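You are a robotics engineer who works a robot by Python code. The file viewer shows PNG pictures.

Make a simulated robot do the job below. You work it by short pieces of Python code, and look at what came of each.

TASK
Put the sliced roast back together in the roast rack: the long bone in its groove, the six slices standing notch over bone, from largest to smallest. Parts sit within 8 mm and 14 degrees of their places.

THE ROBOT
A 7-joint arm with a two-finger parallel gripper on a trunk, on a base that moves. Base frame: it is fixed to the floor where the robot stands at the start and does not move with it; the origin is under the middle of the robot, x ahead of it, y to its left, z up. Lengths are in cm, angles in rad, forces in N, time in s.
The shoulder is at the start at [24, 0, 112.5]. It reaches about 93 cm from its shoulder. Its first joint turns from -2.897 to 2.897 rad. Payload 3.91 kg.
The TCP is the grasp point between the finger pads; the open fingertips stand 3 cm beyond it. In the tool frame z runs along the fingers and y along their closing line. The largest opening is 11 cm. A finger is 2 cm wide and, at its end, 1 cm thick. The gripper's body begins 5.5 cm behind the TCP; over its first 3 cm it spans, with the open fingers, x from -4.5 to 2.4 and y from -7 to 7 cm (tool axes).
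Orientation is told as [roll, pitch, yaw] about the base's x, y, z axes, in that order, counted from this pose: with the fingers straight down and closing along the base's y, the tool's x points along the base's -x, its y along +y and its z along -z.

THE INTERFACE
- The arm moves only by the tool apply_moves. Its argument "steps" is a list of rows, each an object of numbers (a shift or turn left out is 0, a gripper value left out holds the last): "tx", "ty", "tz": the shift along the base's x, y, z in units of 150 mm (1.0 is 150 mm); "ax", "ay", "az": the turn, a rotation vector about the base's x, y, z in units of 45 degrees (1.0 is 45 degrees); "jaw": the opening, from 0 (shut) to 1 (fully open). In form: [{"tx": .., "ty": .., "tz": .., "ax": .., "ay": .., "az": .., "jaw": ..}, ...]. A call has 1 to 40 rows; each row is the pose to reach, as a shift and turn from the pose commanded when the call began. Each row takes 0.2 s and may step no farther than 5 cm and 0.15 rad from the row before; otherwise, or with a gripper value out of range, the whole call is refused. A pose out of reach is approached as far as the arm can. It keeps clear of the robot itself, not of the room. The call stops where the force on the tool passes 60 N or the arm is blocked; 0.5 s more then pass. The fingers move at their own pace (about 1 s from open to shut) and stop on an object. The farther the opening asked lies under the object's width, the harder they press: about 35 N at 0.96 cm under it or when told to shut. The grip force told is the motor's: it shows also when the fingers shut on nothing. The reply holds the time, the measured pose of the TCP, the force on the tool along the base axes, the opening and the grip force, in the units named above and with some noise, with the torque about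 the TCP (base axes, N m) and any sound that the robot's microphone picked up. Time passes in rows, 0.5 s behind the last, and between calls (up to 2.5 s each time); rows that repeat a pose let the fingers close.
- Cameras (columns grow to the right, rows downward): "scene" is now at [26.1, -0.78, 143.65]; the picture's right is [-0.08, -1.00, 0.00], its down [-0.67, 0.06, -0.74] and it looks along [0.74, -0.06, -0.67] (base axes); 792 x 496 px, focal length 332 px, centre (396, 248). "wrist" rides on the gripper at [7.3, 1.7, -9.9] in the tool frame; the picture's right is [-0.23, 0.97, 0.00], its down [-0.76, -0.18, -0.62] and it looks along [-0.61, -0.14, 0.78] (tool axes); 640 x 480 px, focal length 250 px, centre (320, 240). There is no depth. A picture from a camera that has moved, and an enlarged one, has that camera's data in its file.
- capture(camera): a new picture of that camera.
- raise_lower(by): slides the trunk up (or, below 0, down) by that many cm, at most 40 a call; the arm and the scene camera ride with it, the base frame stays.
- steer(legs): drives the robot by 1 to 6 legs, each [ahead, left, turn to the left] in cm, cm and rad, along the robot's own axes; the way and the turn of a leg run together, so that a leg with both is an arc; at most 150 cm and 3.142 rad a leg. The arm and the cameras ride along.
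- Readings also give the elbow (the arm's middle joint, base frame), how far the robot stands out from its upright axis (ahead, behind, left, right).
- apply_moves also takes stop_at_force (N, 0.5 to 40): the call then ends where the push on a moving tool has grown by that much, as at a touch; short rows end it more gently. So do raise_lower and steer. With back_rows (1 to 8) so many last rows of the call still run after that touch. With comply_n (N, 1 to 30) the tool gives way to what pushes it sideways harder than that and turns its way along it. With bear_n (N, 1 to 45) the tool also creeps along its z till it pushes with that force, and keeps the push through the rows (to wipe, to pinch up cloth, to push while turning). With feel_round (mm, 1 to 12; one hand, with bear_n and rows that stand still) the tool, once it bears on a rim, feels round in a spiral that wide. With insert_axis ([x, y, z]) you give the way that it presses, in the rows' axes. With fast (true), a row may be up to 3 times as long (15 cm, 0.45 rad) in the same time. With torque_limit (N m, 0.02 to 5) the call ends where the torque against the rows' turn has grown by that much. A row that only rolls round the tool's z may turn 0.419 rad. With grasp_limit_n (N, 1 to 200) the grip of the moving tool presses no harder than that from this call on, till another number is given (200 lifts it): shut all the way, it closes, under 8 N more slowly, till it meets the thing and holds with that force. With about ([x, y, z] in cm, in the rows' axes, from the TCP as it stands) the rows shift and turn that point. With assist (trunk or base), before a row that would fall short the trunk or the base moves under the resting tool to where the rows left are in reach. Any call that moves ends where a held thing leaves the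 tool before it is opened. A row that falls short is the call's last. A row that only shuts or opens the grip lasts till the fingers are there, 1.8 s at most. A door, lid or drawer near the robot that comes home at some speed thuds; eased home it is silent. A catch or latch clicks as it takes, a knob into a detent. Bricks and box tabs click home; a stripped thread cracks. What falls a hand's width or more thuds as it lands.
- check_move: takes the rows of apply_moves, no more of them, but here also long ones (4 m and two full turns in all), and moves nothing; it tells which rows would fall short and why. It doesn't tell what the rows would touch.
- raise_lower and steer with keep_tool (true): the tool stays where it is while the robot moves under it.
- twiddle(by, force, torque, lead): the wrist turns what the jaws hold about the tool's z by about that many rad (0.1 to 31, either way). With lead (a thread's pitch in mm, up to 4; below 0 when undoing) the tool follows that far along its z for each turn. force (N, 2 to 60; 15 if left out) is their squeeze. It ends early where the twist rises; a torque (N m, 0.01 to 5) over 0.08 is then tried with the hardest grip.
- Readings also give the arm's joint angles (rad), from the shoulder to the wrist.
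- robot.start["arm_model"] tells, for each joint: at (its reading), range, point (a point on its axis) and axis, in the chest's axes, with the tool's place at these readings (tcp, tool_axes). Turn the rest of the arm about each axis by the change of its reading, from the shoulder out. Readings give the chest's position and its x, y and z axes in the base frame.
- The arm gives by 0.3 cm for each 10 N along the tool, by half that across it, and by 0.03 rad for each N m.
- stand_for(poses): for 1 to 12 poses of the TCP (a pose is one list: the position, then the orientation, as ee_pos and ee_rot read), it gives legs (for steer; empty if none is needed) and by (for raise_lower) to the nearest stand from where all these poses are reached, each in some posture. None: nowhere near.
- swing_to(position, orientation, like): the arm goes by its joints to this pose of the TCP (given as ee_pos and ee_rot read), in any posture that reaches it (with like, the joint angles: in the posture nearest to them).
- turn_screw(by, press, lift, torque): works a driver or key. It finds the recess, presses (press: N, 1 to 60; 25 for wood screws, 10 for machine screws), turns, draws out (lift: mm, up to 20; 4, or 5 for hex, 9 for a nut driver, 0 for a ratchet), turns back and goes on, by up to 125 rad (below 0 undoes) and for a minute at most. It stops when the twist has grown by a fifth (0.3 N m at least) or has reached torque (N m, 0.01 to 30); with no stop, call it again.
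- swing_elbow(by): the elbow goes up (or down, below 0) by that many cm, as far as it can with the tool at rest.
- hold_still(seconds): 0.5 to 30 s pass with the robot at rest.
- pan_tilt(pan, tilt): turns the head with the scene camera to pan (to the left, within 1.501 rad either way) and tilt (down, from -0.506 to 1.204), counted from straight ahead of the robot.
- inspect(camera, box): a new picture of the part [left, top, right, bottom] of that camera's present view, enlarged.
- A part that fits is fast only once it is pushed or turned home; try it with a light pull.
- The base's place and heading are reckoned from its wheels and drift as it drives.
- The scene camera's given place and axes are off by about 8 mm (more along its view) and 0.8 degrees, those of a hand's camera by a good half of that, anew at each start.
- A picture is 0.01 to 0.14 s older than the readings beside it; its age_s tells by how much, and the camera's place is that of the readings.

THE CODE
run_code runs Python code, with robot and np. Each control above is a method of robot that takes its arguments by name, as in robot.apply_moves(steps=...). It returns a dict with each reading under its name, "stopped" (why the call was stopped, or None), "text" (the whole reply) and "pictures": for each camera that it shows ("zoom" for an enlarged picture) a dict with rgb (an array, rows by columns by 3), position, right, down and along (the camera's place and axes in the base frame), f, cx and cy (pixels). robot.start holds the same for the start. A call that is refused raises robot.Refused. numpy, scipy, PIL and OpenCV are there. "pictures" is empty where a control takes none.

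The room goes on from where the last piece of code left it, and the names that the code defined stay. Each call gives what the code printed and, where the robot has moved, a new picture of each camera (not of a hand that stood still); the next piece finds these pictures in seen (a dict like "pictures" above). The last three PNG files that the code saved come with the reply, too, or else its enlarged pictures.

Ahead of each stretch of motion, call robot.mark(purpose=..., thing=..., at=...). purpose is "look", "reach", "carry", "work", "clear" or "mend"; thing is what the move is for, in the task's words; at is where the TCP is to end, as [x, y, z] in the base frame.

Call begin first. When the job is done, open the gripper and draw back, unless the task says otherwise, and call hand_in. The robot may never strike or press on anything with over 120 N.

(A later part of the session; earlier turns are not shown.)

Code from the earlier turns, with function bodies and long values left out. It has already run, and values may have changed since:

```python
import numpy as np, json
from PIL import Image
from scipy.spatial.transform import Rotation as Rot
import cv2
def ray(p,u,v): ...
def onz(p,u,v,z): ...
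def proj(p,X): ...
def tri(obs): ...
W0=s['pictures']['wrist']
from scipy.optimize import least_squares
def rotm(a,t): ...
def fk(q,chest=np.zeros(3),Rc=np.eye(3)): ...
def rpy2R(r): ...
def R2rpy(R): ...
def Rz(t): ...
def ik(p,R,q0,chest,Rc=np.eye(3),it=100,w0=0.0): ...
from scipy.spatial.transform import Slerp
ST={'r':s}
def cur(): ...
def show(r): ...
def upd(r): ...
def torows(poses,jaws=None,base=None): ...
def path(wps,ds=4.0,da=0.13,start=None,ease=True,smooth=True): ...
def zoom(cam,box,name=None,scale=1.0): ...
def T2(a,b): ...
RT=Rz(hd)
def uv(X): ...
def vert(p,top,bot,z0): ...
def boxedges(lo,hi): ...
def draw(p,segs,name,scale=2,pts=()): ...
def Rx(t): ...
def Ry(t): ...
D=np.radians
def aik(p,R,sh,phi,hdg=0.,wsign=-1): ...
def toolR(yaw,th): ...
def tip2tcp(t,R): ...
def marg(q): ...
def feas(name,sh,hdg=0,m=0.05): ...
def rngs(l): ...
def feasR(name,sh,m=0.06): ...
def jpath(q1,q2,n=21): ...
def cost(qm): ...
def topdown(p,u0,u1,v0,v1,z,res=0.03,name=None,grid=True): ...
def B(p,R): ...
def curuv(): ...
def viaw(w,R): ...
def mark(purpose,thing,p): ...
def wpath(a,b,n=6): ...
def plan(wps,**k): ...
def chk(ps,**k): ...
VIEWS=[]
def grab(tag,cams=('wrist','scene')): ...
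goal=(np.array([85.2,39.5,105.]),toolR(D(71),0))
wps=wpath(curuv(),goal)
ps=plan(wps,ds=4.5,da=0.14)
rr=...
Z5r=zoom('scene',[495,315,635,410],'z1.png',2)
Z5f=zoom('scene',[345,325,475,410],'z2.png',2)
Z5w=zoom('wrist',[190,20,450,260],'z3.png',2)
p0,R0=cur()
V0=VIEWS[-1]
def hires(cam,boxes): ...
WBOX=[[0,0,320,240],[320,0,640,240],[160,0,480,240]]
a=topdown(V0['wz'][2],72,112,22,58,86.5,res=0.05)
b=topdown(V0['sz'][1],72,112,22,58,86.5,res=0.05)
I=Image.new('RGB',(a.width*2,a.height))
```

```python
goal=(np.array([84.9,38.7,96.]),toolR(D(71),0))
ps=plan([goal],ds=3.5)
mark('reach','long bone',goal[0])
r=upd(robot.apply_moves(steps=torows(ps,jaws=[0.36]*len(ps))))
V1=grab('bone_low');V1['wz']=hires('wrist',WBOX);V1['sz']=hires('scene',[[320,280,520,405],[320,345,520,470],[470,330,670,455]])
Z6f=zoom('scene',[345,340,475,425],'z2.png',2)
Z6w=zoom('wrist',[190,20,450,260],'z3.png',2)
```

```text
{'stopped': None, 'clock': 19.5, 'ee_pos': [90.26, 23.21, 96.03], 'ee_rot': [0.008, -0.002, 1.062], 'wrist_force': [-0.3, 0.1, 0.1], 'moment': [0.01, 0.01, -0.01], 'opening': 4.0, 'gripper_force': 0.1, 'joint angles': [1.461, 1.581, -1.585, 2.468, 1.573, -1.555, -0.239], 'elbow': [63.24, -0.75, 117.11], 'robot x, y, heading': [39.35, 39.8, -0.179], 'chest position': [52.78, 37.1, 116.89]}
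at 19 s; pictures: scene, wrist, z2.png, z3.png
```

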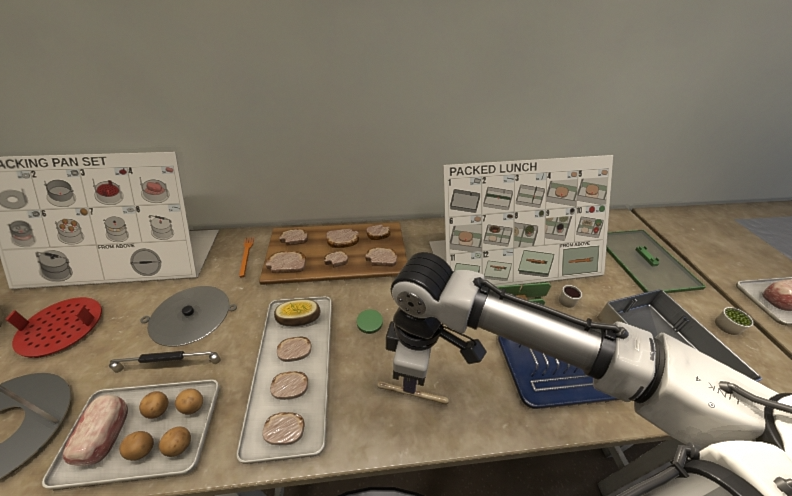

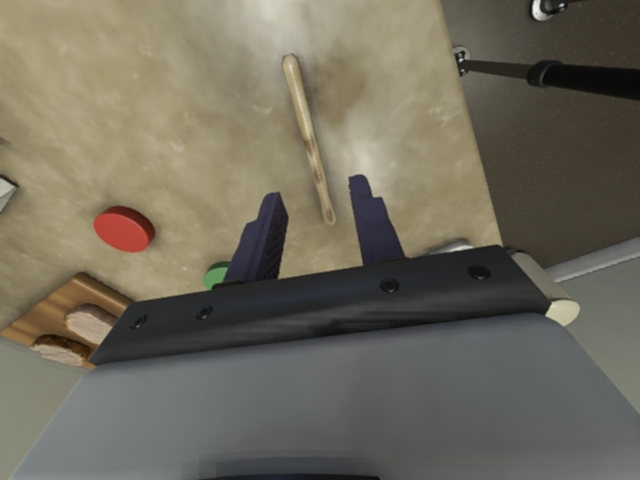

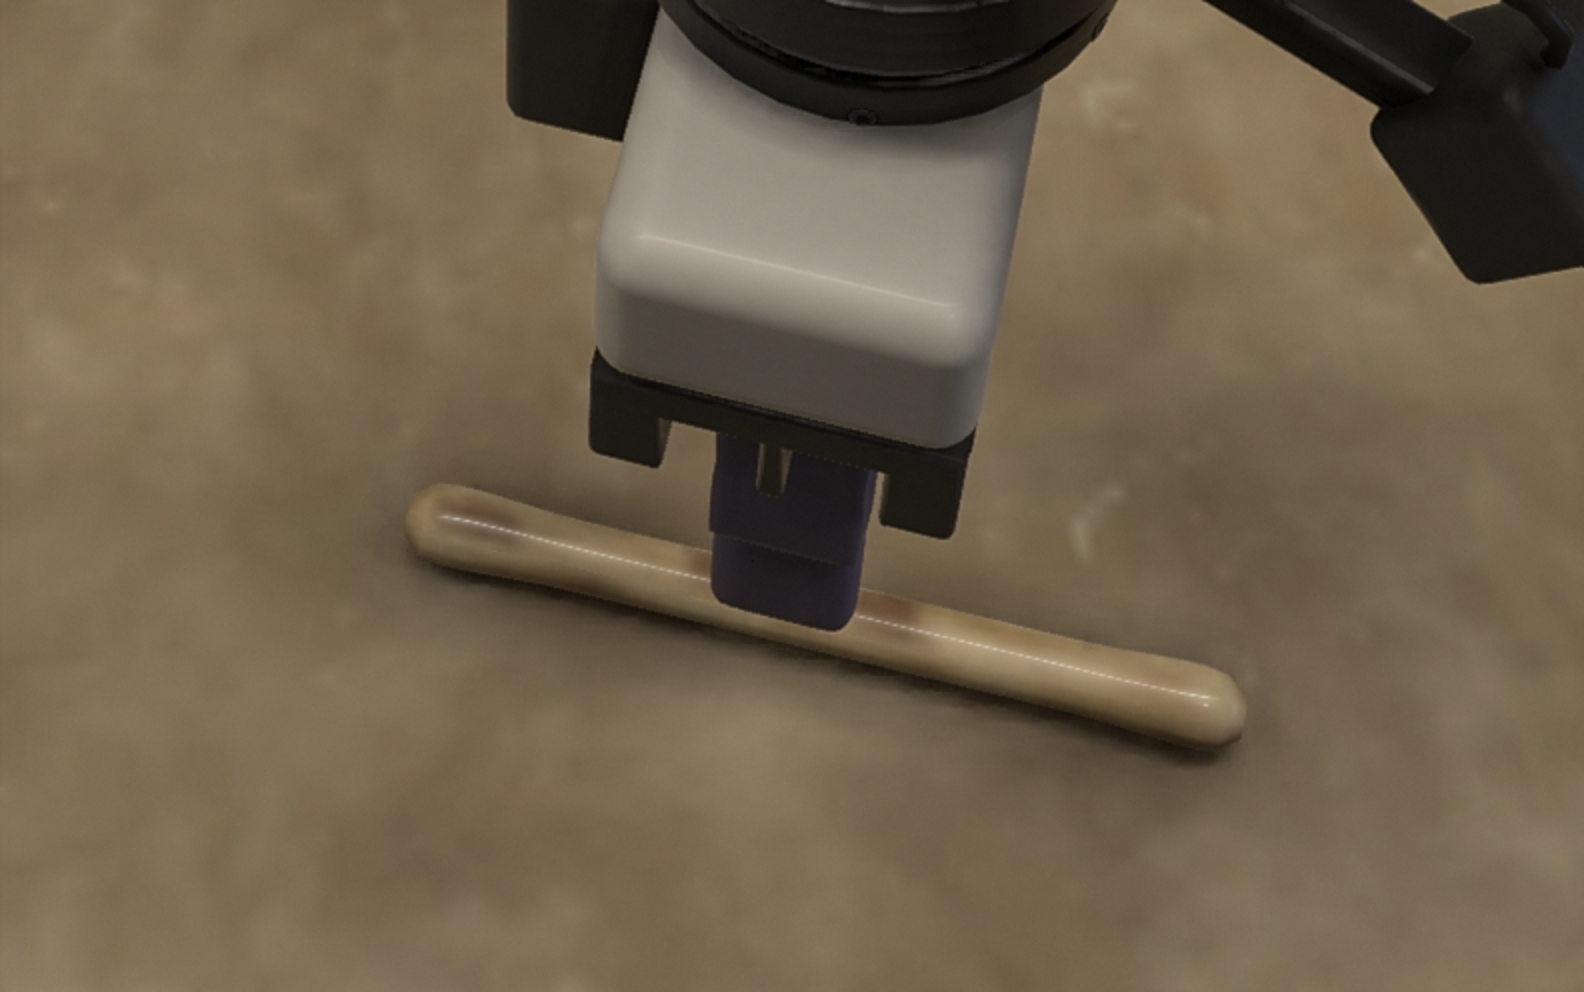

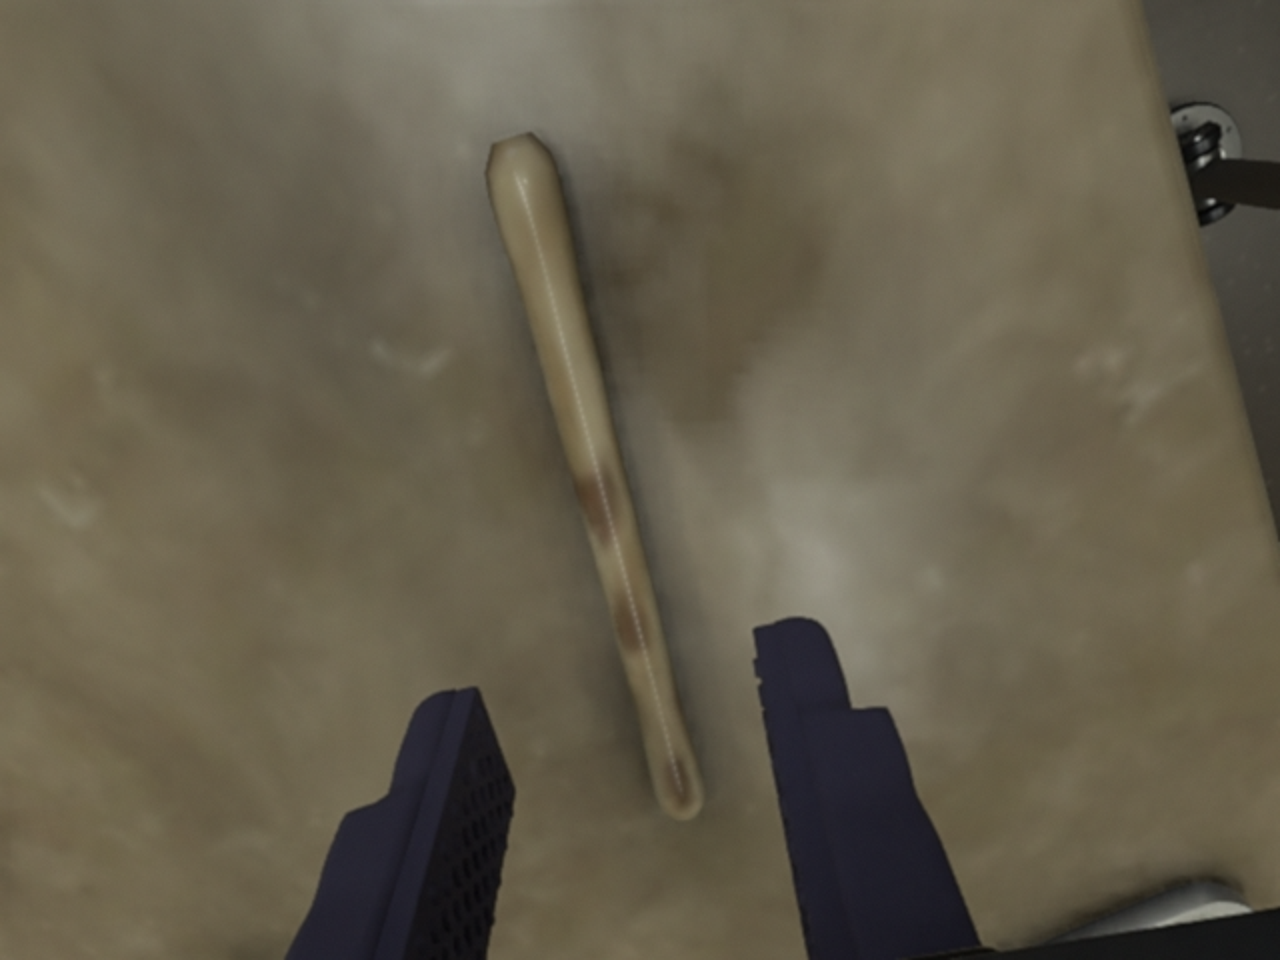

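```python
CAL=dict(w=np.zeros(6),s=np.zeros(6),zt=86.0)
def camT(p):
    R=np.array([p['right'],p['down'],p['along']],float).T;U,_,Vt=np.linalg.svd(R);return np.array(p['position'],float),U@Vt
def rv(x): return Rot.from_rotvec(x).as_matrix()
def vpose(V,n=None):
    n=V.get('nw',np.zeros(6)) if n is None else n
    return V['ee']+n[:3],rv(n[3:])@rpy2R(V['rot'])
def truecam(V,c,d=None,n=None):
    t,R=camT(V['wrist' if c=='w' else 'scene']);d=CAL[c] if d is None else d
    n=V.get('n'+c,np.zeros(6)) if n is None else n
    t,R=t+R@d[:3],R@rv(d[3:])
    if c=='w': t=V['ee']+n[:3]+rv(n[3:])@(t-V['ee'])
    else: t=t+n[:3]
    return t,rv(n[3:])@R
def fix(p,V,c):
    t,R=truecam(V,c);q=dict(p);q.update(position=t,right=R[:,0],down=R[:,1],along=R[:,2]);return q
def nrm(p,u,v): return np.array([(u-p['cx'])/p['f'],(v-p['cy'])/p['f']])
def rect(V,c,box,z,res):
    u0,u1,v0,v1=box;nu=int((u1-u0)/res);nv=int((v1-v0)/res)
    U,Vv=np.meshgrid(u1-np.arange(nu)*res,v1-np.arange(nv)*res,indexing='ij')
    X=np.stack([U,Vv,np.full_like(U,z)],-1).reshape(-1,3)@RT.T
    out=np.zeros((nu,nv,3),np.uint8);ok=np.zeros((nu,nv),bool)
    t,R=truecam(V,c);C=(X-t)@R;xy=(C[:,:2]/np.maximum(C[:,2:],1e-3)).reshape(nu,nv,2)
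    for p in sorted([V['wrist' if c=='w' else 'scene']]+V.get(c+'z',[]),key=lambda p:p['f']):
        q=(xy*p['f']+[p['cx'],p['cy']]-0.5).astype(np.float32);h,w=p['rgb'].shape[:2]
        m=(q[...,0]>2)&(q[...,0]<w-3)&(q[...,1]>2)&(q[...,1]<h-3)
        im=cv2.remap(p['rgb'],q[...,0],q[...,1],cv2.INTER_CUBIC);out[m]=im[m];ok|=m
    return out,ok,xy
def tablemask(im,ok):
    f=cv2.GaussianBlur(im.astype(np.float32),(0,0),1.5);R_,G_,B_=f[...,0],f[...,1],f[...,2]
    return ok&(R_>70)&(R_>B_*1.08)&(G_>R_*0.74)&(G_<R_*1.0)&(B_>R_*.5)
def match(i,ci,j,cj,box,z,excl=None,res=0.06,half=1.5,srch=1.8,step=1.5,thr=0.6,maskf=tablemask):
    A,oa,xa=rect(VIEWS[i],ci,box,z,res);Bm,ob,xb=rect(VIEWS[j],cj,box,z,res)
    def bp(im):
        g=np.log(im.astype(np.float32).mean(2)+10);return cv2.GaussianBlur(g,(0,0),0.11/res)-cv2.GaussianBlur(g,(0,0),0.45/res)
    ga,gb=bp(A),bp(Bm);ma,mb=maskf(A,oa),maskf(Bm,ob)
    h=int(half/res);sr=int(srch/res);st=int(step/res);mg=h+int(0.5/res);out=[]
    for y in range(mg+sr,A.shape[0]-mg-sr,st):
        for x in range(mg+sr,A.shape[1]-mg-sr,st):
            if not ma[y-mg:y+mg,x-mg:x+mg].all(): continue
            if excl is not None and excl(box[1]-y*res,box[3]-x*res): continue
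            c=cv2.matchTemplate(gb[y-h-sr:y+h+sr+1,x-h-sr:x+h+sr+1],ga[y-h:y+h+1,x-h:x+h+1],cv2.TM_CCOEFF_NORMED)
            k=np.unravel_index(c.argmax(),c.shape)
            if c[k]<thr or min(k)==0 or max(k)==2*sr: continue
            yy,xx=y+k[0]-sr,x+k[1]-sr
            if not mb[yy-mg:yy+mg,xx-mg:xx+mg].all(): continue
            sub=lambda a,b,c_:(a-c_)/(2*(a-2*b+c_))
            dy=sub(c[k[0]-1,k[1]],c[k],c[k[0]+1,k[1]]);dx=sub(c[k[0],k[1]-1],c[k],c[k[0],k[1]+1])
            pb=xb[yy,xx]+dy*(xb[yy+1,xx]-xb[yy-1,xx])/2+dx*(xb[yy,xx+1]-xb[yy,xx-1])/2
            out.append(np.r_[xa[y,x],pb])
    return np.array(out).reshape(-1,4)
PM={}   # plane matches {(i,ci,j,cj,plane):array}
FP={}   # free points {name:[(view,cam,xy,sigma_rad)]}
TP=[]   # tool points (view,cam,point or name,xy,sigma_rad)
def planept(t,R,xy,z):
    d=np.c_[xy,np.ones(len(xy))]@R.T;return t+d*((z-t[2])/d[:,2])[:,None]
def solve(zprior=None,verbose=True):
    used=sorted({(k[0],k[1]) for k in PM}|{(k[2],k[3]) for k in PM}|{(o[0],o[1]) for v in FP.values() for o in v}|{(o[0],o[1]) for o in TP}|{(o[0],'w') for o in TP})
    idx={u:14+6*k for k,u in enumerate(used)};n0=14+6*len(used)
    x0=np.r_[CAL['w'],CAL['s'],CAL['zt'],CAL.get('zb',CAL['zt']+1.5),np.concatenate([VIEWS[i].get('n'+c,np.zeros(6)) for i,c in used])]
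    def res(x,parts=False):
        cams={u:truecam(VIEWS[u[0]],u[1],x[0:6] if u[1]=='w' else x[6:12],x[k:k+6]) for u,k in idx.items()}
        o={}
        o['prior']=np.r_[x[0:3]/.35,x[3:6]/.007,x[6:8]/.6,x[8]/1.0,x[9:12]/.012,(x[12]-86)/3 if zprior is None else (x[12]-zprior[0])/zprior[1],(x[13]-x[12]-1.5)/.5]
        o['noise']=np.concatenate([x[k:k+6]/(np.array([.05]*3+[.002]*3) if u[1]=='w' else np.array([.1]*3+[.002]*3)) for u,k in idx.items()])
        for k,M in PM.items():
            if len(M)==0: continue
            z=x[12] if k[4]=='t' else x[13]
            e=(planept(*cams[k[0],k[1]],M[:,:2],z)-planept(*cams[k[2],k[3]],M[:,2:],z))[:,:2].ravel()/.05
            o[k]=np.sign(e)*np.sqrt(2*np.log1p(e*e/2))/np.sqrt(max(1,len(M)/25))
        pts={}
        for nm,obs in FP.items():
            A=np.zeros((3,3));b=np.zeros(3);L=[]
            for i,c,xy,sg in obs:
                t,R=cams[i,c];d=R@np.r_[xy,1];d/=np.linalg.norm(d);w=1/(sg*(22 if c=='w' else 70));M=(np.eye(3)-np.outer(d,d))*w*w;A+=M;b+=M@t
            X=np.linalg.solve(A,b);pts[nm]=X;e=[]
            for i,c,xy,sg in obs:
                t,R=cams[i,c];C=(X-t)@R;e.append((C[:2]/C[2]-xy)/sg)
            o[nm]=np.concatenate(e)
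        e=[]
        for i,c,P,xy,sg in TP:
            k=idx[i,'w'];pp,Rr=vpose(VIEWS[i],x[k:k+6]);t,R=cams[i,c];C=(pp+Rr@np.array(P)-t)@R;e.append((C[:2]/C[2]-xy)/sg)
        if e:o['tool']=np.concatenate(e)
        return (o,pts) if parts else np.concatenate(list(o.values()))
    sc=np.ones(len(x0));
    for k in [0,6]+list(idx.values()): sc[k+3:k+6]=.02
    r=least_squares(res,x0,x_scale=sc,max_nfev=25);x=r.x
    CAL.update(w=x[:6],s=x[6:12],zt=x[12],zb=x[13])
    for (i,c),k in idx.items(): VIEWS[i]['n'+c]=x[k:k+6]
    sd=np.sqrt(np.diag(np.linalg.inv(r.jac.T@r.jac)))
    o,pts=res(x,True)
    if verbose:
        print('w',x[:6],'+-',sd[:6]);print('s',x[6:12],'+-',sd[6:12]);print('zt,zb',x[12:14],sd[12:14])
        print({k:(len(v),round(float(np.sqrt((v**2).mean())),2)) for k,v in o.items()})
    return {k:uv(v) for k,v in pts.items()}
TP+=[(0,'w',(1,-2.2,3),nrm(Z5w,462/2,690/2),.005),(0,'w',(-1,-2.2,3),nrm(Z5w,503/2,792/2),.005),(0,'w',(1,2.2,3),nrm(Z5w,767/2,626/2),.005)]
TP+=[(0,'s',(0,2.9,2.95),nrm(Z5f,755/2,424/2),.003),(1,'s',(0,2.7,2.95),nrm(Z6f,780/2,618/2),.003)]
FP['boneL']=[(0,'s',nrm(Z5f,447/2,690/2),.0015),(0,'w',nrm(Z5w,680/2,598/2),.003),(1,'w',nrm(Z6w,679/2,794/2),.003),(1,'s',nrm(Z6f,446/2,525/2),.0015)]
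FP['boneR']=[(0,'s',nrm(Z5f,1205/2,871/2),.0015),(0,'w',nrm(Z5w,569/2,93/2),.003),(1,'w',nrm(Z6w,523/2,172/2),.003),(1,'s',nrm(Z6f,1203/2,705/2),.0015)]
print(solve())
def nearbone(u,v):
    a=np.array([87,44.5]);b=np.array([83,32.5]);p=np.array([u,v]);t=np.clip((p-a)@(b-a)/((b-a)@(b-a)),0,1);return np.linalg.norm(p-a-t*(b-a))<3.2
box=(71,114,20,58)
for it in range(2):
    for k in [(0,'w',1,'w'),(0,'w',0,'s'),(1,'w',0,'s'),(0,'s',1,'s')]:
        PM[k+('t',)]=match(*k,box,CAL['zt'],excl=nearbone,srch=0.8)
    print(solve())
```

```text
w [ 0.162  0.205  0.02  -0.004  0.001 -0.002] +- [0.098 0.094 0.191 0.005 0.006 0.006]
s [ 0.22  -0.38   0.313 -0.004  0.009 -0.008] +- [0.413 0.423 0.697 0.007 0.008 0.01 ]
zt,zb [86.  87.5] [3.    3.041]
{'prior': (14, 0.43), 'noise': (24, 0.13), 'boneL': (8, 0.21), 'boneR': (8, 0.17), 'tool': (10, 0.67)}
{'boneL': array([86.977, 44.242, 86.395]), 'boneR': array([82.947, 32.617, 86.701])}
w [ 0.139  0.247 -0.28  -0.005  0.002 -0.002] +- [0.069 0.071 0.169 0.003 0.004 0.005]
s [ 0.04  -0.079  0.284 -0.002  0.009 -0.012] +- [0.257 0.273 0.364 0.004 0.005 0.005]
zt,zb [85.7 87.2] [0.202 0.539]
{'prior': (14, 0.5), 'noise': (24, 0.32), (0, 'w', 1, 'w', 't'): (254, 0.23), (0, 'w', 0, 's', 't'): (196, 0.23), (1, 'w', 0, 's', 't'): (148, 0.24), (0, 's', 1, 's', 't'): (416, 0.12), 'boneL': (8, 0.31), 'boneR': (8, 0.82), 'tool': (10, 1.01)}
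{'boneL': array([86.982, 44.317, 86.295]), 'boneR': array([82.958, 32.543, 86.372])}
w [ 0.135  0.244 -0.278 -0.005  0.002 -0.001] +- [0.069 0.071 0.169 0.003 0.004 0.005]
s [ 0.059 -0.106  0.28  -0.002  0.009 -0.011] +- [0.257 0.274 0.364 0.004 0.005 0.005]
zt,zb [85.695 87.195] [0.202 0.539]
{'prior': (14, 0.5), 'noise': (24, 0.31), (0, 'w', 1, 'w', 't'): (266, 0.24), (0, 'w', 0, 's', 't'): (202, 0.23), (1, 'w', 0, 's', 't'): (164, 0.26), (0, 's', 1, 's', 't'): (422, 0.13), 'boneL': (8, 0.3), 'boneR': (8, 0.82), 'tool': (10, 1.0)}
{'boneL': array([86.981, 44.323, 86.291]), 'boneR': array([82.957, 32.547, 86.365])}
at 19 s; pictures: none, as the robot has not moved
```

```python
Zr=fix(Z5r,V0,'s');zf=CAL['zt']+0.4
def P(p,u,v,z,sc=2): return uv(onz(p,u/sc,v/sc,z))
print('frame outer top',[P(Zr,*x,zf+.3) for x in [(441,682),(480,778),(1193,607),(1248,701)]])
print('frame inner top',[P(Zr,*x,zf+.3) for x in [(462,690),(491,765),(1181,618),(1224,690)]])
print('feet',np.array([P(Zr,*x,zf) for x in [(452,633),(564,622),(676,611),(787,600),(897,589),(1006,578),(1115,568)]]))
print('back feet',[P(Zr,*x,zf) for x in [(318,326),(1058,473),(263,242),(1031,391)]])
V0['sz'].append(Z5r)
Zt=zoom('scene',[520,360,620,410],'z1.png',2)
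im=Image.fromarray(Z5r['rgb']).crop((190,270,340,410)).resize((1200,1120),Image.BICUBIC);im.save('z2.png')
```

```text
frame outer top [array([85.225, 15.43 , 86.395]), array([83.432, 15.43 , 86.395]), array([85.451,  0.718, 86.395]), array([83.629,  0.712, 86.395])]
frame inner top [array([85.045, 15.104, 86.395]), array([83.646, 15.136, 86.395]), array([85.263,  1.064, 86.395]), array([83.865,  1.038, 86.395])]
feet [[86.261 14.707 86.095]
 [86.294 12.518 86.095]
 [86.327 10.316 86.095]
 [86.362  8.12  86.095]
 [86.399  5.93  86.095]
 [86.438  3.745 86.095]
 [86.458  1.559 86.095]]
back feet [array([92.729, 14.851, 86.095]), array([88.426,  1.615, 86.095]), array([94.698, 15.27 , 86.095]), array([90.161,  1.224, 86.095])]
at 19 s; pictures: z1.png, z2.png
```

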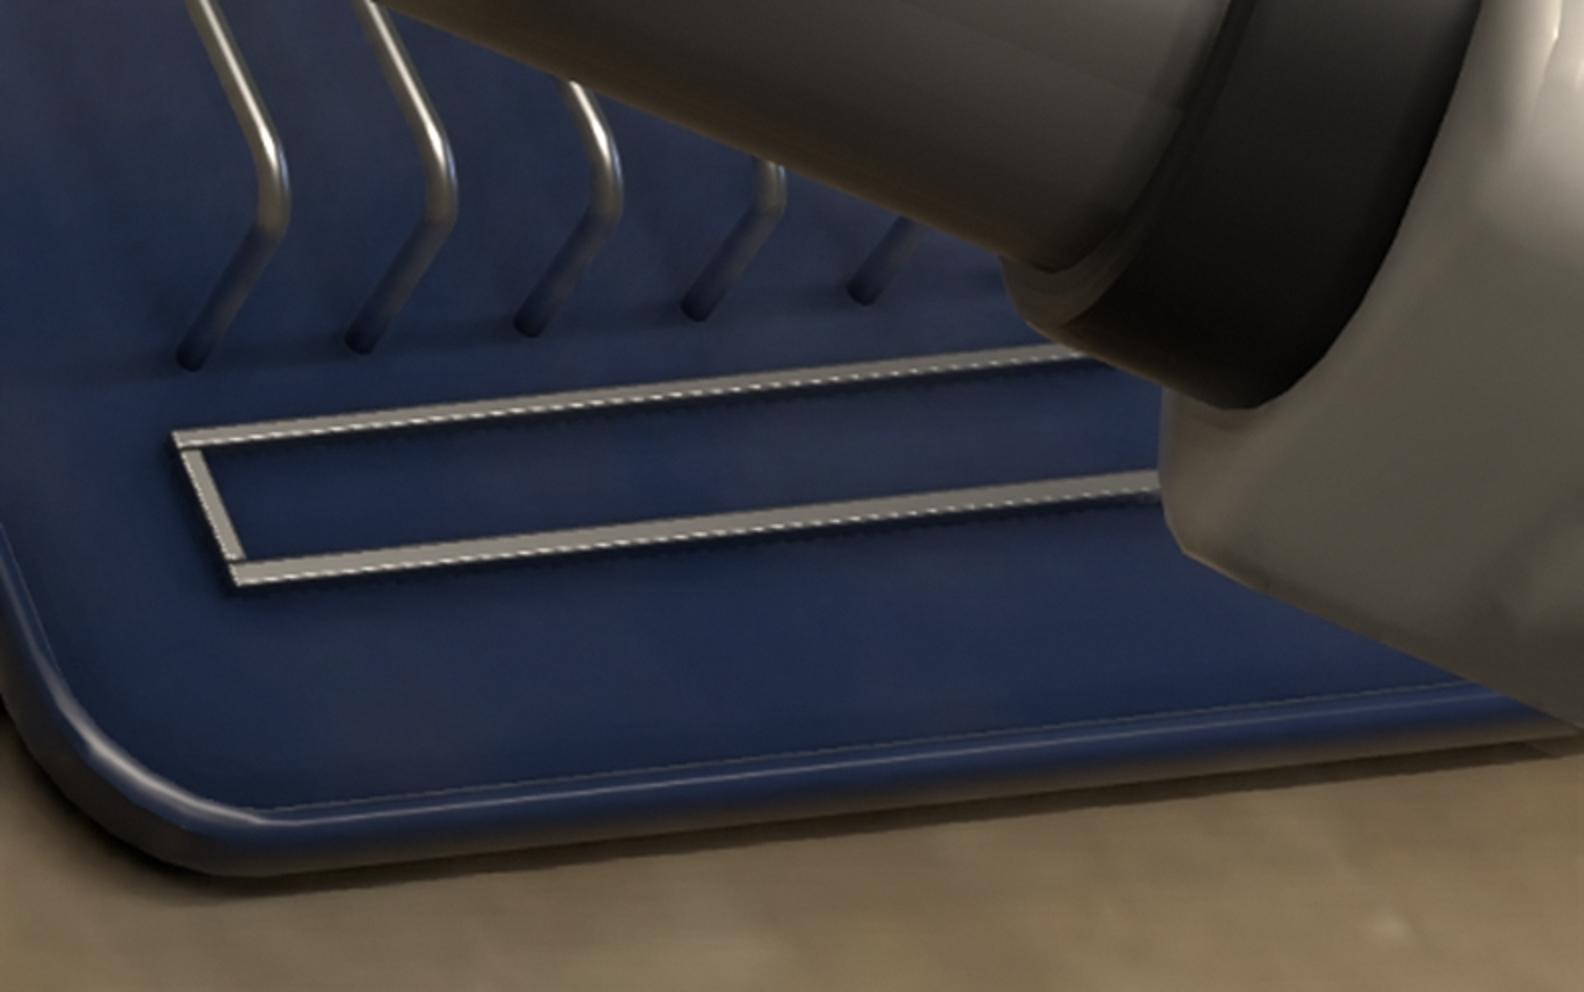

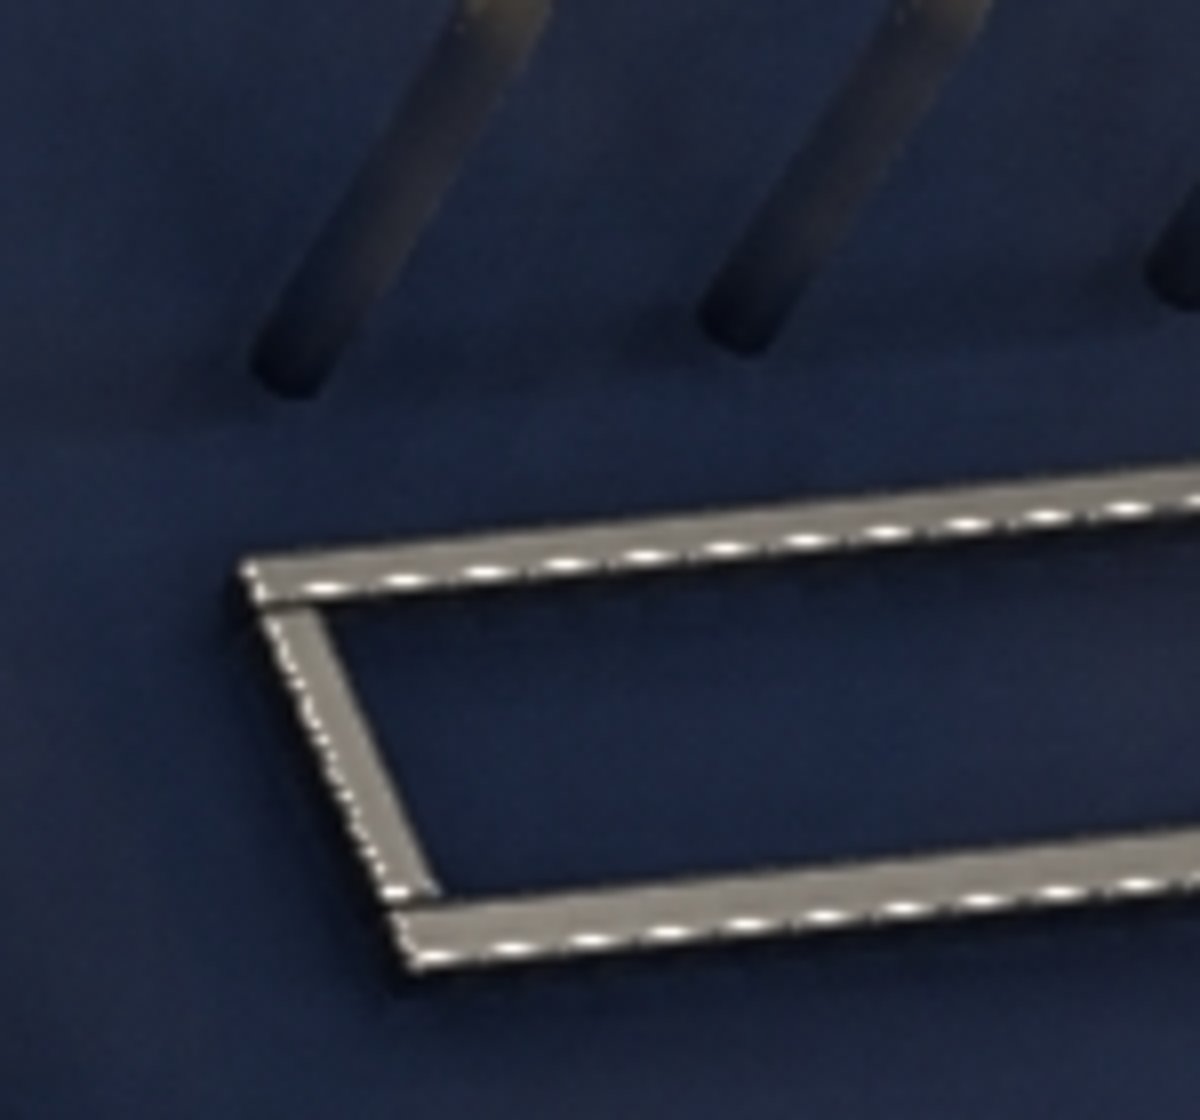

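```python
def toolcam():
    t,R=truecam(V1,'w');p,Rr=vpose(V1);return Rr.T@(t-p),Rr.T@R
def intool(p,u,v,n,d0):
    """pixel of a wrist picture -> point in the tool frame on the plane n.X=d0"""
    t,R=toolcam();d=R@np.r_[nrm(p,u,v),1];n=np.array(n,float);return t+d*(d0-n@t)/(n@d)
print(toolcam())
for x in [(755,629),(805,618),(828,632),(850,708),(888,708),(916,790),(975,945),(476,687),(430,697),(388,795),(345,815),(290,950)]:
    print(x,intool(Z6w,x[0]/2,x[1]/2,(1,0,0),1.0))
bc=np.array([84.97,38.44,86.33]);byaw=D(71.1)
Rb=toolR(byaw,0);gp=bc+1.1*Rb[:,0];print(gp)
Rg=Rx(0)@Ry(D(-9))@toolR(D(90.9),0);print(Rg)
wps=[(np.r_[gp[:2],89.0],Rb),(np.r_[gp[:2],96],Rb),([84.5,15,98],Rg),([84.0,7,96],Rg),([84.0,7,89.3],Rg)]
r=robot.check_move(steps=torows([B(*w) for w in wps]));print(r['text'])
```

```text
(array([  7.31 ,   1.794, -10.2  ]), array([[-0.226, -0.759, -0.611],
       [ 0.974, -0.175, -0.143],
       [ 0.002, -0.628,  0.779]]))
(755, 629) [1.    1.971 3.028]
(805, 618) [1.    2.68  3.039]
(828, 632) [1.    2.921 2.47 ]
(850, 708) [1.    2.884 0.397]
(888, 708) [1.    3.302 0.228]
(916, 790) [ 1.     3.265 -1.489]
(975, 945) [ 1.     3.263 -3.871]
(476, 687) [ 1.    -2.183  3.078]
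(430, 697) [ 1.    -2.902  3.072]
(388, 795) [ 1.    -3.029  0.52 ]
(345, 815) [ 1.    -3.554  0.241]
(290, 950) [ 1.    -3.565 -2.28 ]
[84.614 37.399 86.33 ]
[[ 0.016 -0.988  0.156]
 [-1.    -0.016  0.   ]
 [ 0.002 -0.156 -0.988]]
every row is in reach
at 19 s; pictures: scene, wrist
```

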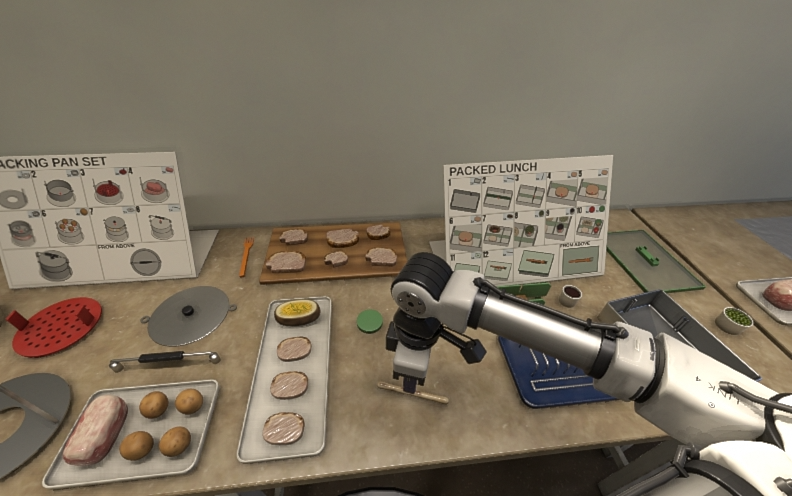

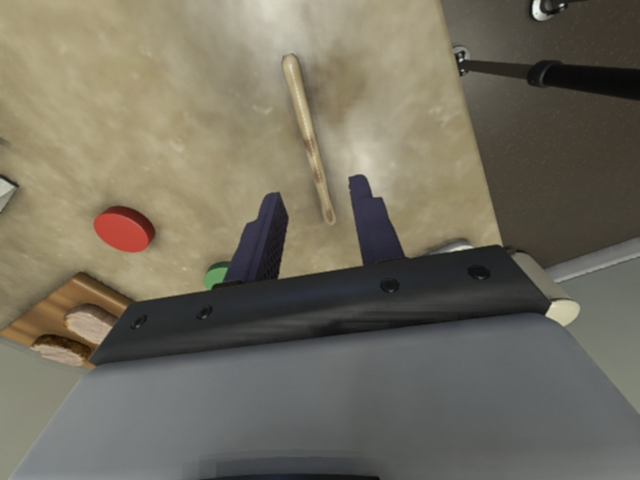

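```python
mark('reach','long bone',np.r_[gp[:2],89.0])
ps=plan([(np.r_[gp[:2],92],Rb),(np.r_[gp[:2],89.5],Rb)],ds=2.5)
r=upd(robot.apply_moves(steps=torows(ps,jaws=list(np.linspace(0.36,0.26,len(ps))))))
print(curuv()[0])
ps=[B(np.r_[gp[:2],z],Rb) for z in np.arange(89.3,88.1,-0.15)]
r=upd(robot.apply_moves(steps=torows(ps),stop_at_force=2.5))
print(r['text']);print(curuv()[0])
```

```text
{'stopped': None, 'clock': 20.7, 'ee_pos': [89.86, 22.08, 89.63], 'ee_rot': [-0.006, 0.005, 1.064], 'wrist_force': [-0.5, -0.3, -0.8], 'moment': [0.01, 0.0, 0.02], 'opening': 2.9, 'gripper_force': 0.0, 'joint angles': [1.492, 1.546, -1.761, 2.456, 1.401, -1.473, -0.274], 'elbow': [62.27, -0.95, 114.56], 'robot x, y, heading': [39.35, 39.8, -0.179], 'chest position': [52.62, 37.17, 115.96]}
[84.561 37.574 89.63 ]
{'stopped': "stopped in row 4: the force on the tool changed by as much as was asked; the commanded pose now lies on the row's line, as far along as the tool got", 'clock': 22.0, 'ee_pos': [89.72, 21.97, 88.99], 'ee_rot': [0.003, 0.001, 1.065], 'wrist_force': [-0.4, 0.5, -0.6], 'moment': [-0.01, 0.02, -0.02], 'opening': 2.9, 'gripper_force': 0.0, 'joint angles': [1.497, 1.536, -1.777, 2.447, 1.393, -1.466, -0.286], 'elbow': [62.17, -0.95, 113.88], 'robot x, y, heading': [39.35, 39.8, -0.179], 'chest position': [52.63, 37.17, 115.96]}
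clock: 22.0
ee_pos: [89.72, 21.97, 88.99]
ee_rot: [0.003, 0.001, 1.065]
wrist_force: [-0.4, 0.5, -0.6]
moment: [-0.01, 0.02, -0.02]
opening: 2.9
gripper_force: 0.0
joint angles: [1.497, 1.536, -1.777, 2.447, 1.393, -1.466, -0.286]
elbow: [62.17, -0.95, 113.88]
joints allow a turn about the tool's z of: [3.316, -2.618]
trunk travel left (down, up): [-67.4, 0.9]
robot x, y, heading: [39.35, 39.8, -0.179]
stands out: [59.4, 34.0, 34.0, 42.2]
chest position: [52.63, 37.17, 115.96]
chest axes: [[0.9831, -0.183, 0.0001], [0.183, 0.9831, 0.0], [-0.0001, 0.0, 1.0]]
head pan, tilt: [-0.086, 0.735]
stopped in row 4: the force on the tool changed by as much as was asked; the commanded pose now lies on the row's line, as far along as the tool got
[84.442 37.441 88.99 ]
at 22 s; pictures: scene, wrist
```

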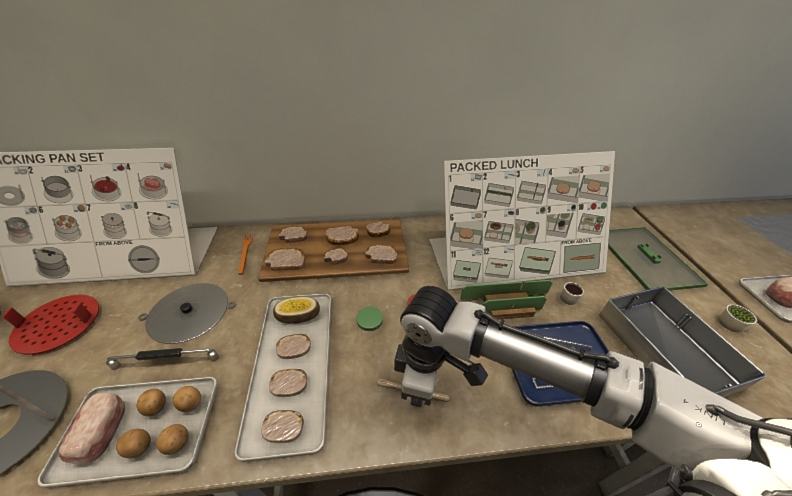

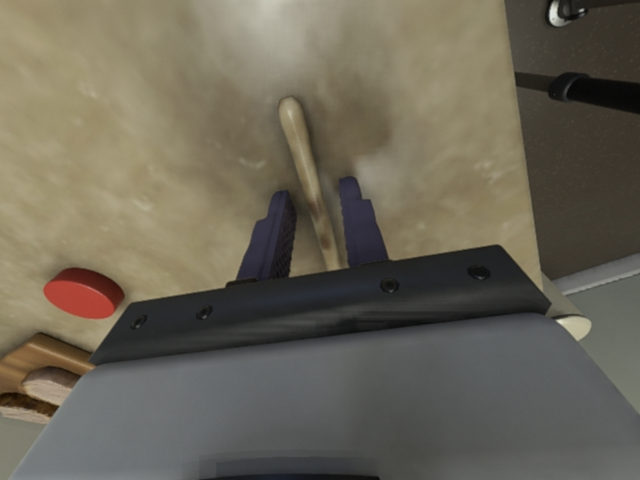

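```python
V2=grab('bone_touch');V2['wz']=hires('wrist',WBOX);V2['sz']=hires('scene',[[320,280,520,405],[320,345,520,470]])
Z7w=zoom('wrist',[220,70,420,280],'z3.png',2)
for it in range(2):
    for k in [(2,'w',1,'w'),(2,'w',0,'w'),(2,'w',0,'s'),(2,'s',0,'s')]:
        PM[k+('t',)]=match(*k,box,CAL['zt'],excl=nearbone,srch=0.8)
    print(solve())
print(V2['nw'],V2['ns'])
```

```text
w [ 0.137  0.25  -0.321 -0.005  0.002 -0.001] +- [0.066 0.064 0.165 0.002 0.004 0.004]
s [-0.007 -0.116  0.126 -0.002  0.009 -0.011] +- [0.24  0.245 0.263 0.003 0.005 0.005]
zt,zb [85.642 87.142] [0.166 0.527]
{'prior': (14, 0.51), 'noise': (36, 0.29), (0, 'w', 1, 'w', 't'): (266, 0.23), (0, 'w', 0, 's', 't'): (202, 0.23), (1, 'w', 0, 's', 't'): (164, 0.25), (0, 's', 1, 's', 't'): (422, 0.13), (2, 'w', 1, 'w', 't'): (88, 0.53), (2, 'w', 0, 'w', 't'): (82, 0.51), (2, 'w', 0, 's', 't'): (78, 0.32), (2, 's', 0, 's', 't'): (374, 0.16), 'boneL': (8, 0.32), 'boneR': (8, 0.85), 'tool': (10, 1.07)}
{'boneL': array([86.975, 44.353, 86.235]), 'boneR': array([82.936, 32.539, 86.299])}
w [ 0.138  0.253 -0.32  -0.005  0.002 -0.001] +- [0.066 0.064 0.165 0.002 0.004 0.004]
s [-0.004 -0.118  0.117 -0.002  0.009 -0.011] +- [0.24  0.245 0.263 0.003 0.005 0.005]
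zt,zb [85.636 87.136] [0.166 0.527]
{'prior': (14, 0.51), 'noise': (36, 0.28), (0, 'w', 1, 'w', 't'): (266, 0.23), (0, 'w', 0, 's', 't'): (202, 0.23), (1, 'w', 0, 's', 't'): (164, 0.25), (0, 's', 1, 's', 't'): (422, 0.13), (2, 'w', 1, 'w', 't'): (92, 0.51), (2, 'w', 0, 'w', 't'): (84, 0.48), (2, 'w', 0, 's', 't'): (82, 0.29), (2, 's', 0, 's', 't'): (372, 0.12), 'boneL': (8, 0.31), 'boneR': (8, 0.85), 'tool': (10, 1.07)}
{'boneL': array([86.977, 44.355, 86.229]), 'boneR': array([82.935, 32.54 , 86.295])}
[ 0.023 -0.02   0.027 -0.001 -0.001  0.   ] [-0.001 -0.001  0.003 -0.     0.     0.   ]
at 22 s; pictures: z3.png
```

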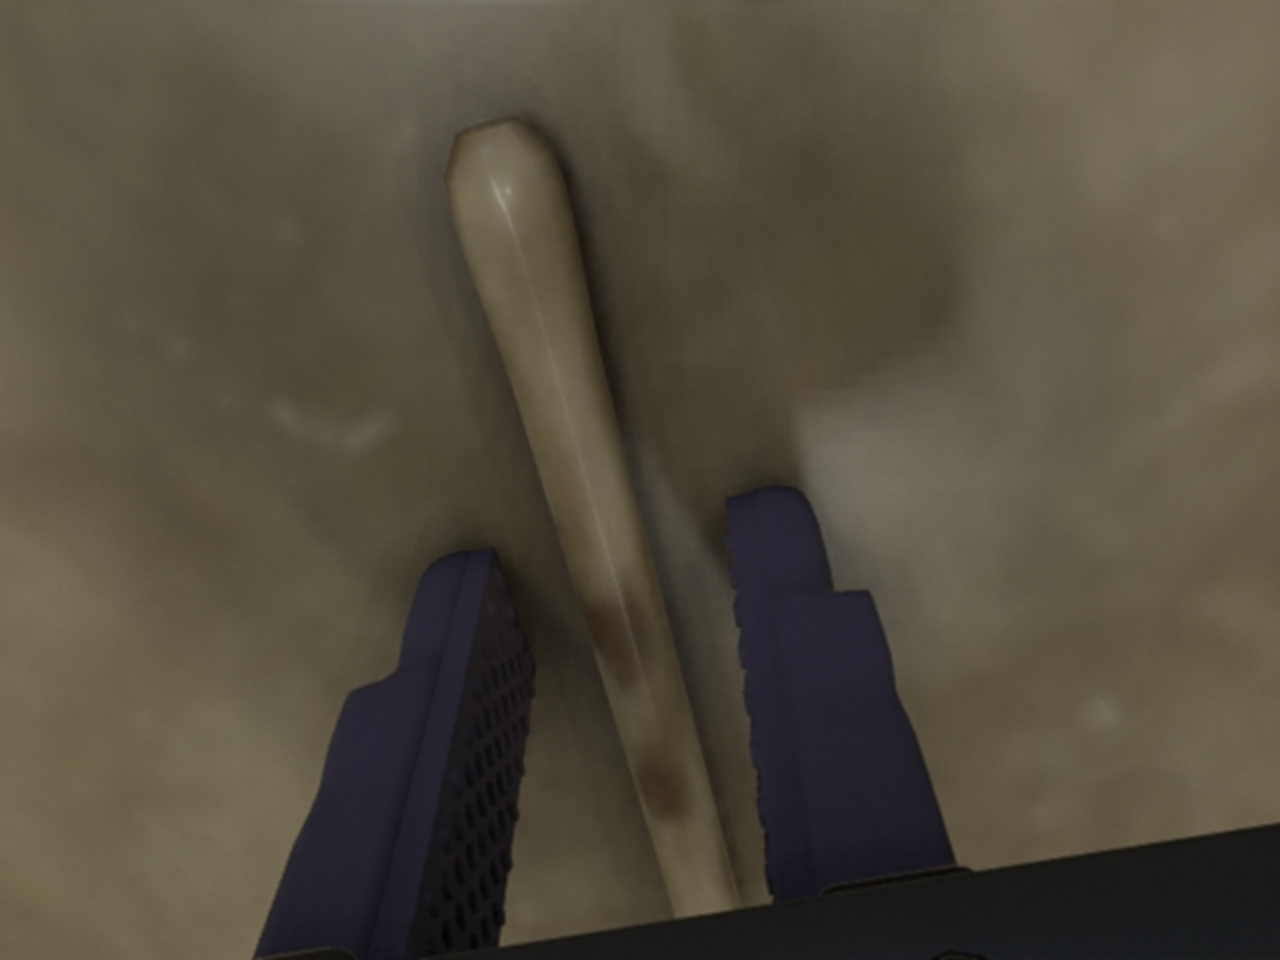

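```python
def crop(p,box,k):
    return Image.fromarray(p['rgb']).crop(box).resize(((box[2]-box[0])*k,(box[3]-box[1])*k),Image.BICUBIC)
def bright(I,g=0.6): return Image.fromarray((255*(np.array(I)/255.)**g).astype(np.uint8))
I=Image.new('RGB',(1200,600));I.paste(bright(crop(W0,(200,190,250,240),12)),(0,0));I.paste(bright(crop(W0,(395,150,445,200),12)),(600,0));I.save('z1.png')
I=Image.new('RGB',(1200,600));I.paste(bright(crop(Z7w,(190,255,290,355),6)),(0,0));I.paste(bright(crop(Z7w,(340,225,440,325),6)),(600,0));I.save('z2.png')
```

```text
at 22 s; pictures: z1.png, z2.png
```

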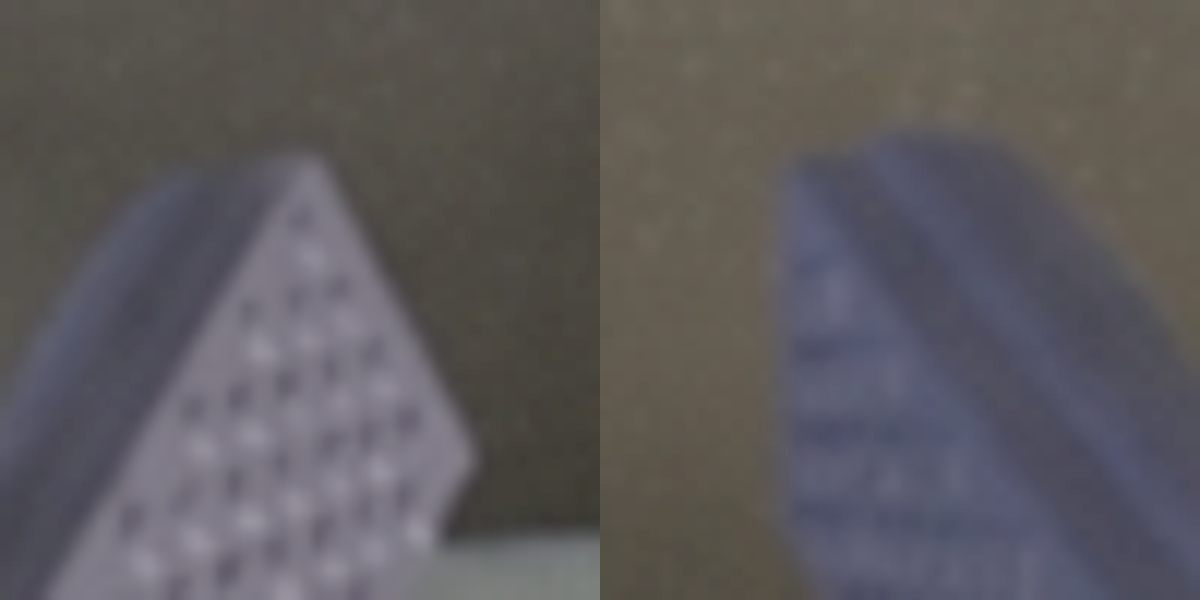

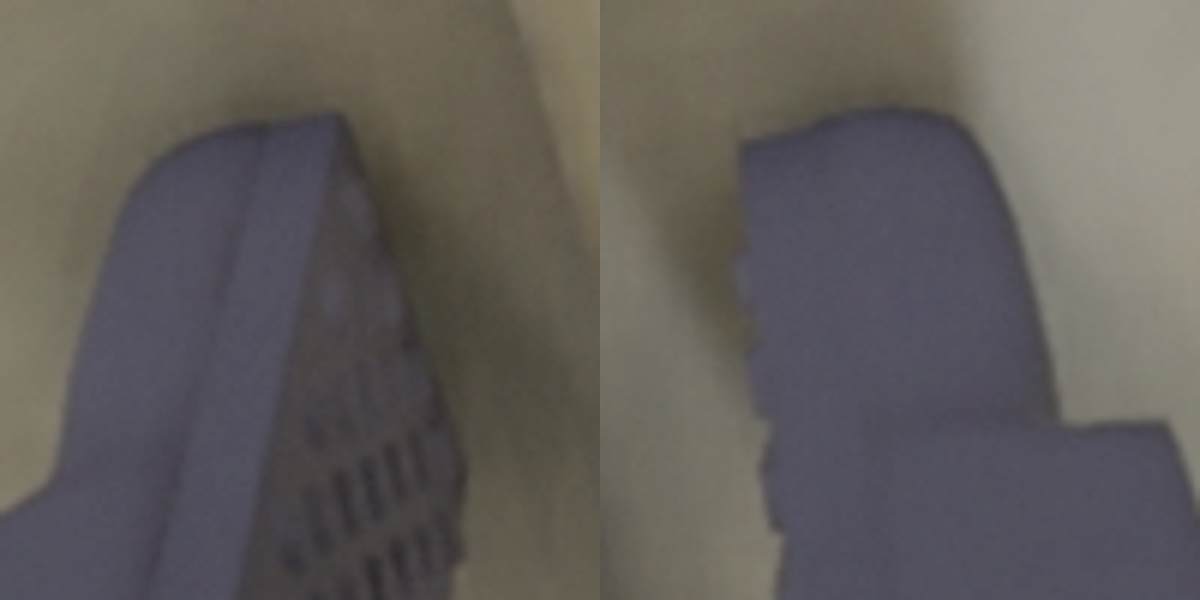

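```python
obsF=[((1,-1),10.99,nrm(W0,226.3,202.8),.002),((-1,-1),10.99,nrm(W0,239.9,228.3),.002),((1,1),10.99,nrm(W0,410.25,163.6),.002),((-1,1),10.99,nrm(W0,409.8,193.3),.004),
 ((1,-1),2.9,nrm(Z7w,246.8,273.7),.001),((-1,-1),2.9,nrm(Z7w,267.8,332.5),.002),((1,1),2.9,nrm(Z7w,363.5,248.7),.001)]
tc,Rc=toolcam()
def f(x):
    t=x[:3];R=Rc@rv(x[3:6]);e=[]
    for (sx,sy),o,xy,sg in obsF:
        C=(np.array([sx*x[6],sy*(o/2+x[7]),3])-t)@R;e+=list((C[:2]/C[2]-xy)/sg)
    return np.r_[e,x[3:6]/.003,(x[6]-1)/.1,x[7]/.2]
rr=least_squares(f,np.r_[tc,0,0,0,1,0]);print(tc,rr.x,np.sqrt(np.diag(np.linalg.inv(rr.jac.T@rr.jac))),rr.fun)
```

```text
[  7.328   1.801 -10.24 ] [  7.443   1.953 -10.633  -0.     -0.      0.001   0.976   0.112] [0.056 0.046 0.072 0.003 0.003 0.002 0.014 0.015] [ 0.064  0.387 -0.677 -1.441 -0.509 -0.215  0.452  0.481  0.27  -0.029  0.12   1.414  0.105 -0.166 -0.034 -0.136  0.322 -0.24   0.558]
at 22 s; pictures: none, as the robot has not moved
```

```python
TP[:]=[o for o in TP if o[1]=='s']+[(2,'w',(sx*.976,sy*(o/2+.112),3),xy,sg) for (sx,sy),o,xy,sg in obsF]
ZP=(85.96,0.05)
pts=solve(ZP);print(pts,toolcam()[0])
bc=(pts['boneL']+pts['boneR'])/2;dv=pts['boneL']-pts['boneR'];byaw=np.arctan2(dv[1],dv[0]);Rb=toolR(byaw,0);gp=bc+1.1*Rb[:,0]
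print(bc,np.degrees(byaw),gp,curuv()[0])
mark('reach','long bone',np.r_[gp[:2],89.27])
g=B(np.r_[gp[:2],89.27],Rb)
r=upd(robot.apply_moves(steps=torows([g,g,g],jaws=[0.2,0.0,0.0]),grasp_limit_n=15))
print(curuv()[0])
```

```text
w [ 0.245  0.424 -0.724 -0.005 -0.001  0.001] +- [0.038 0.038 0.039 0.002 0.002 0.002]
s [-0.085 -0.31  -0.398 -0.001  0.012 -0.009] +- [0.209 0.231 0.166 0.003 0.003 0.003]
zt,zb [85.978 87.478] [0.045 0.502]
{'prior': (14, 0.8), 'noise': (36, 0.22), (0, 'w', 1, 'w', 't'): (266, 0.23), (0, 'w', 0, 's', 't'): (202, 0.22), (1, 'w', 0, 's', 't'): (164, 0.25), (0, 's', 1, 's', 't'): (422, 0.13), (2, 'w', 1, 'w', 't'): (92, 0.51), (2, 'w', 0, 'w', 't'): (84, 0.49), (2, 'w', 0, 's', 't'): (82, 0.29), (2, 's', 0, 's', 't'): (372, 0.12), 'boneL': (8, 0.32), 'boneR': (8, 0.86), 'tool': (18, 0.71)}
{'boneL': array([86.889, 44.327, 86.574]), 'boneR': array([82.797, 32.486, 86.631])} [  7.419   1.934 -10.662]
[84.843 38.407 86.603] 70.93698651139404 [84.484 37.367 86.603] [84.442 37.441 88.99 ]
{'stopped': None, 'clock': 23.8, 'ee_pos': [89.87, 21.69, 89.33], 'ee_rot': [0.004, 0.001, 1.062], 'wrist_force': [0.2, -0.7, 0.5], 'moment': [-0.03, -0.02, -0.01], 'opening': 1.07, 'gripper_force': 14.3, 'joint angles': [1.497, 1.538, -1.77, 2.445, 1.4, -1.47, -0.288], 'elbow': [61.96, -0.55, 113.96], 'robot x, y, heading': [39.35, 39.8, -0.179], 'chest position': [52.64, 37.16, 115.96]}
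[84.639 37.192 89.33 ]
at 24 s; pictures: scene, wrist
```

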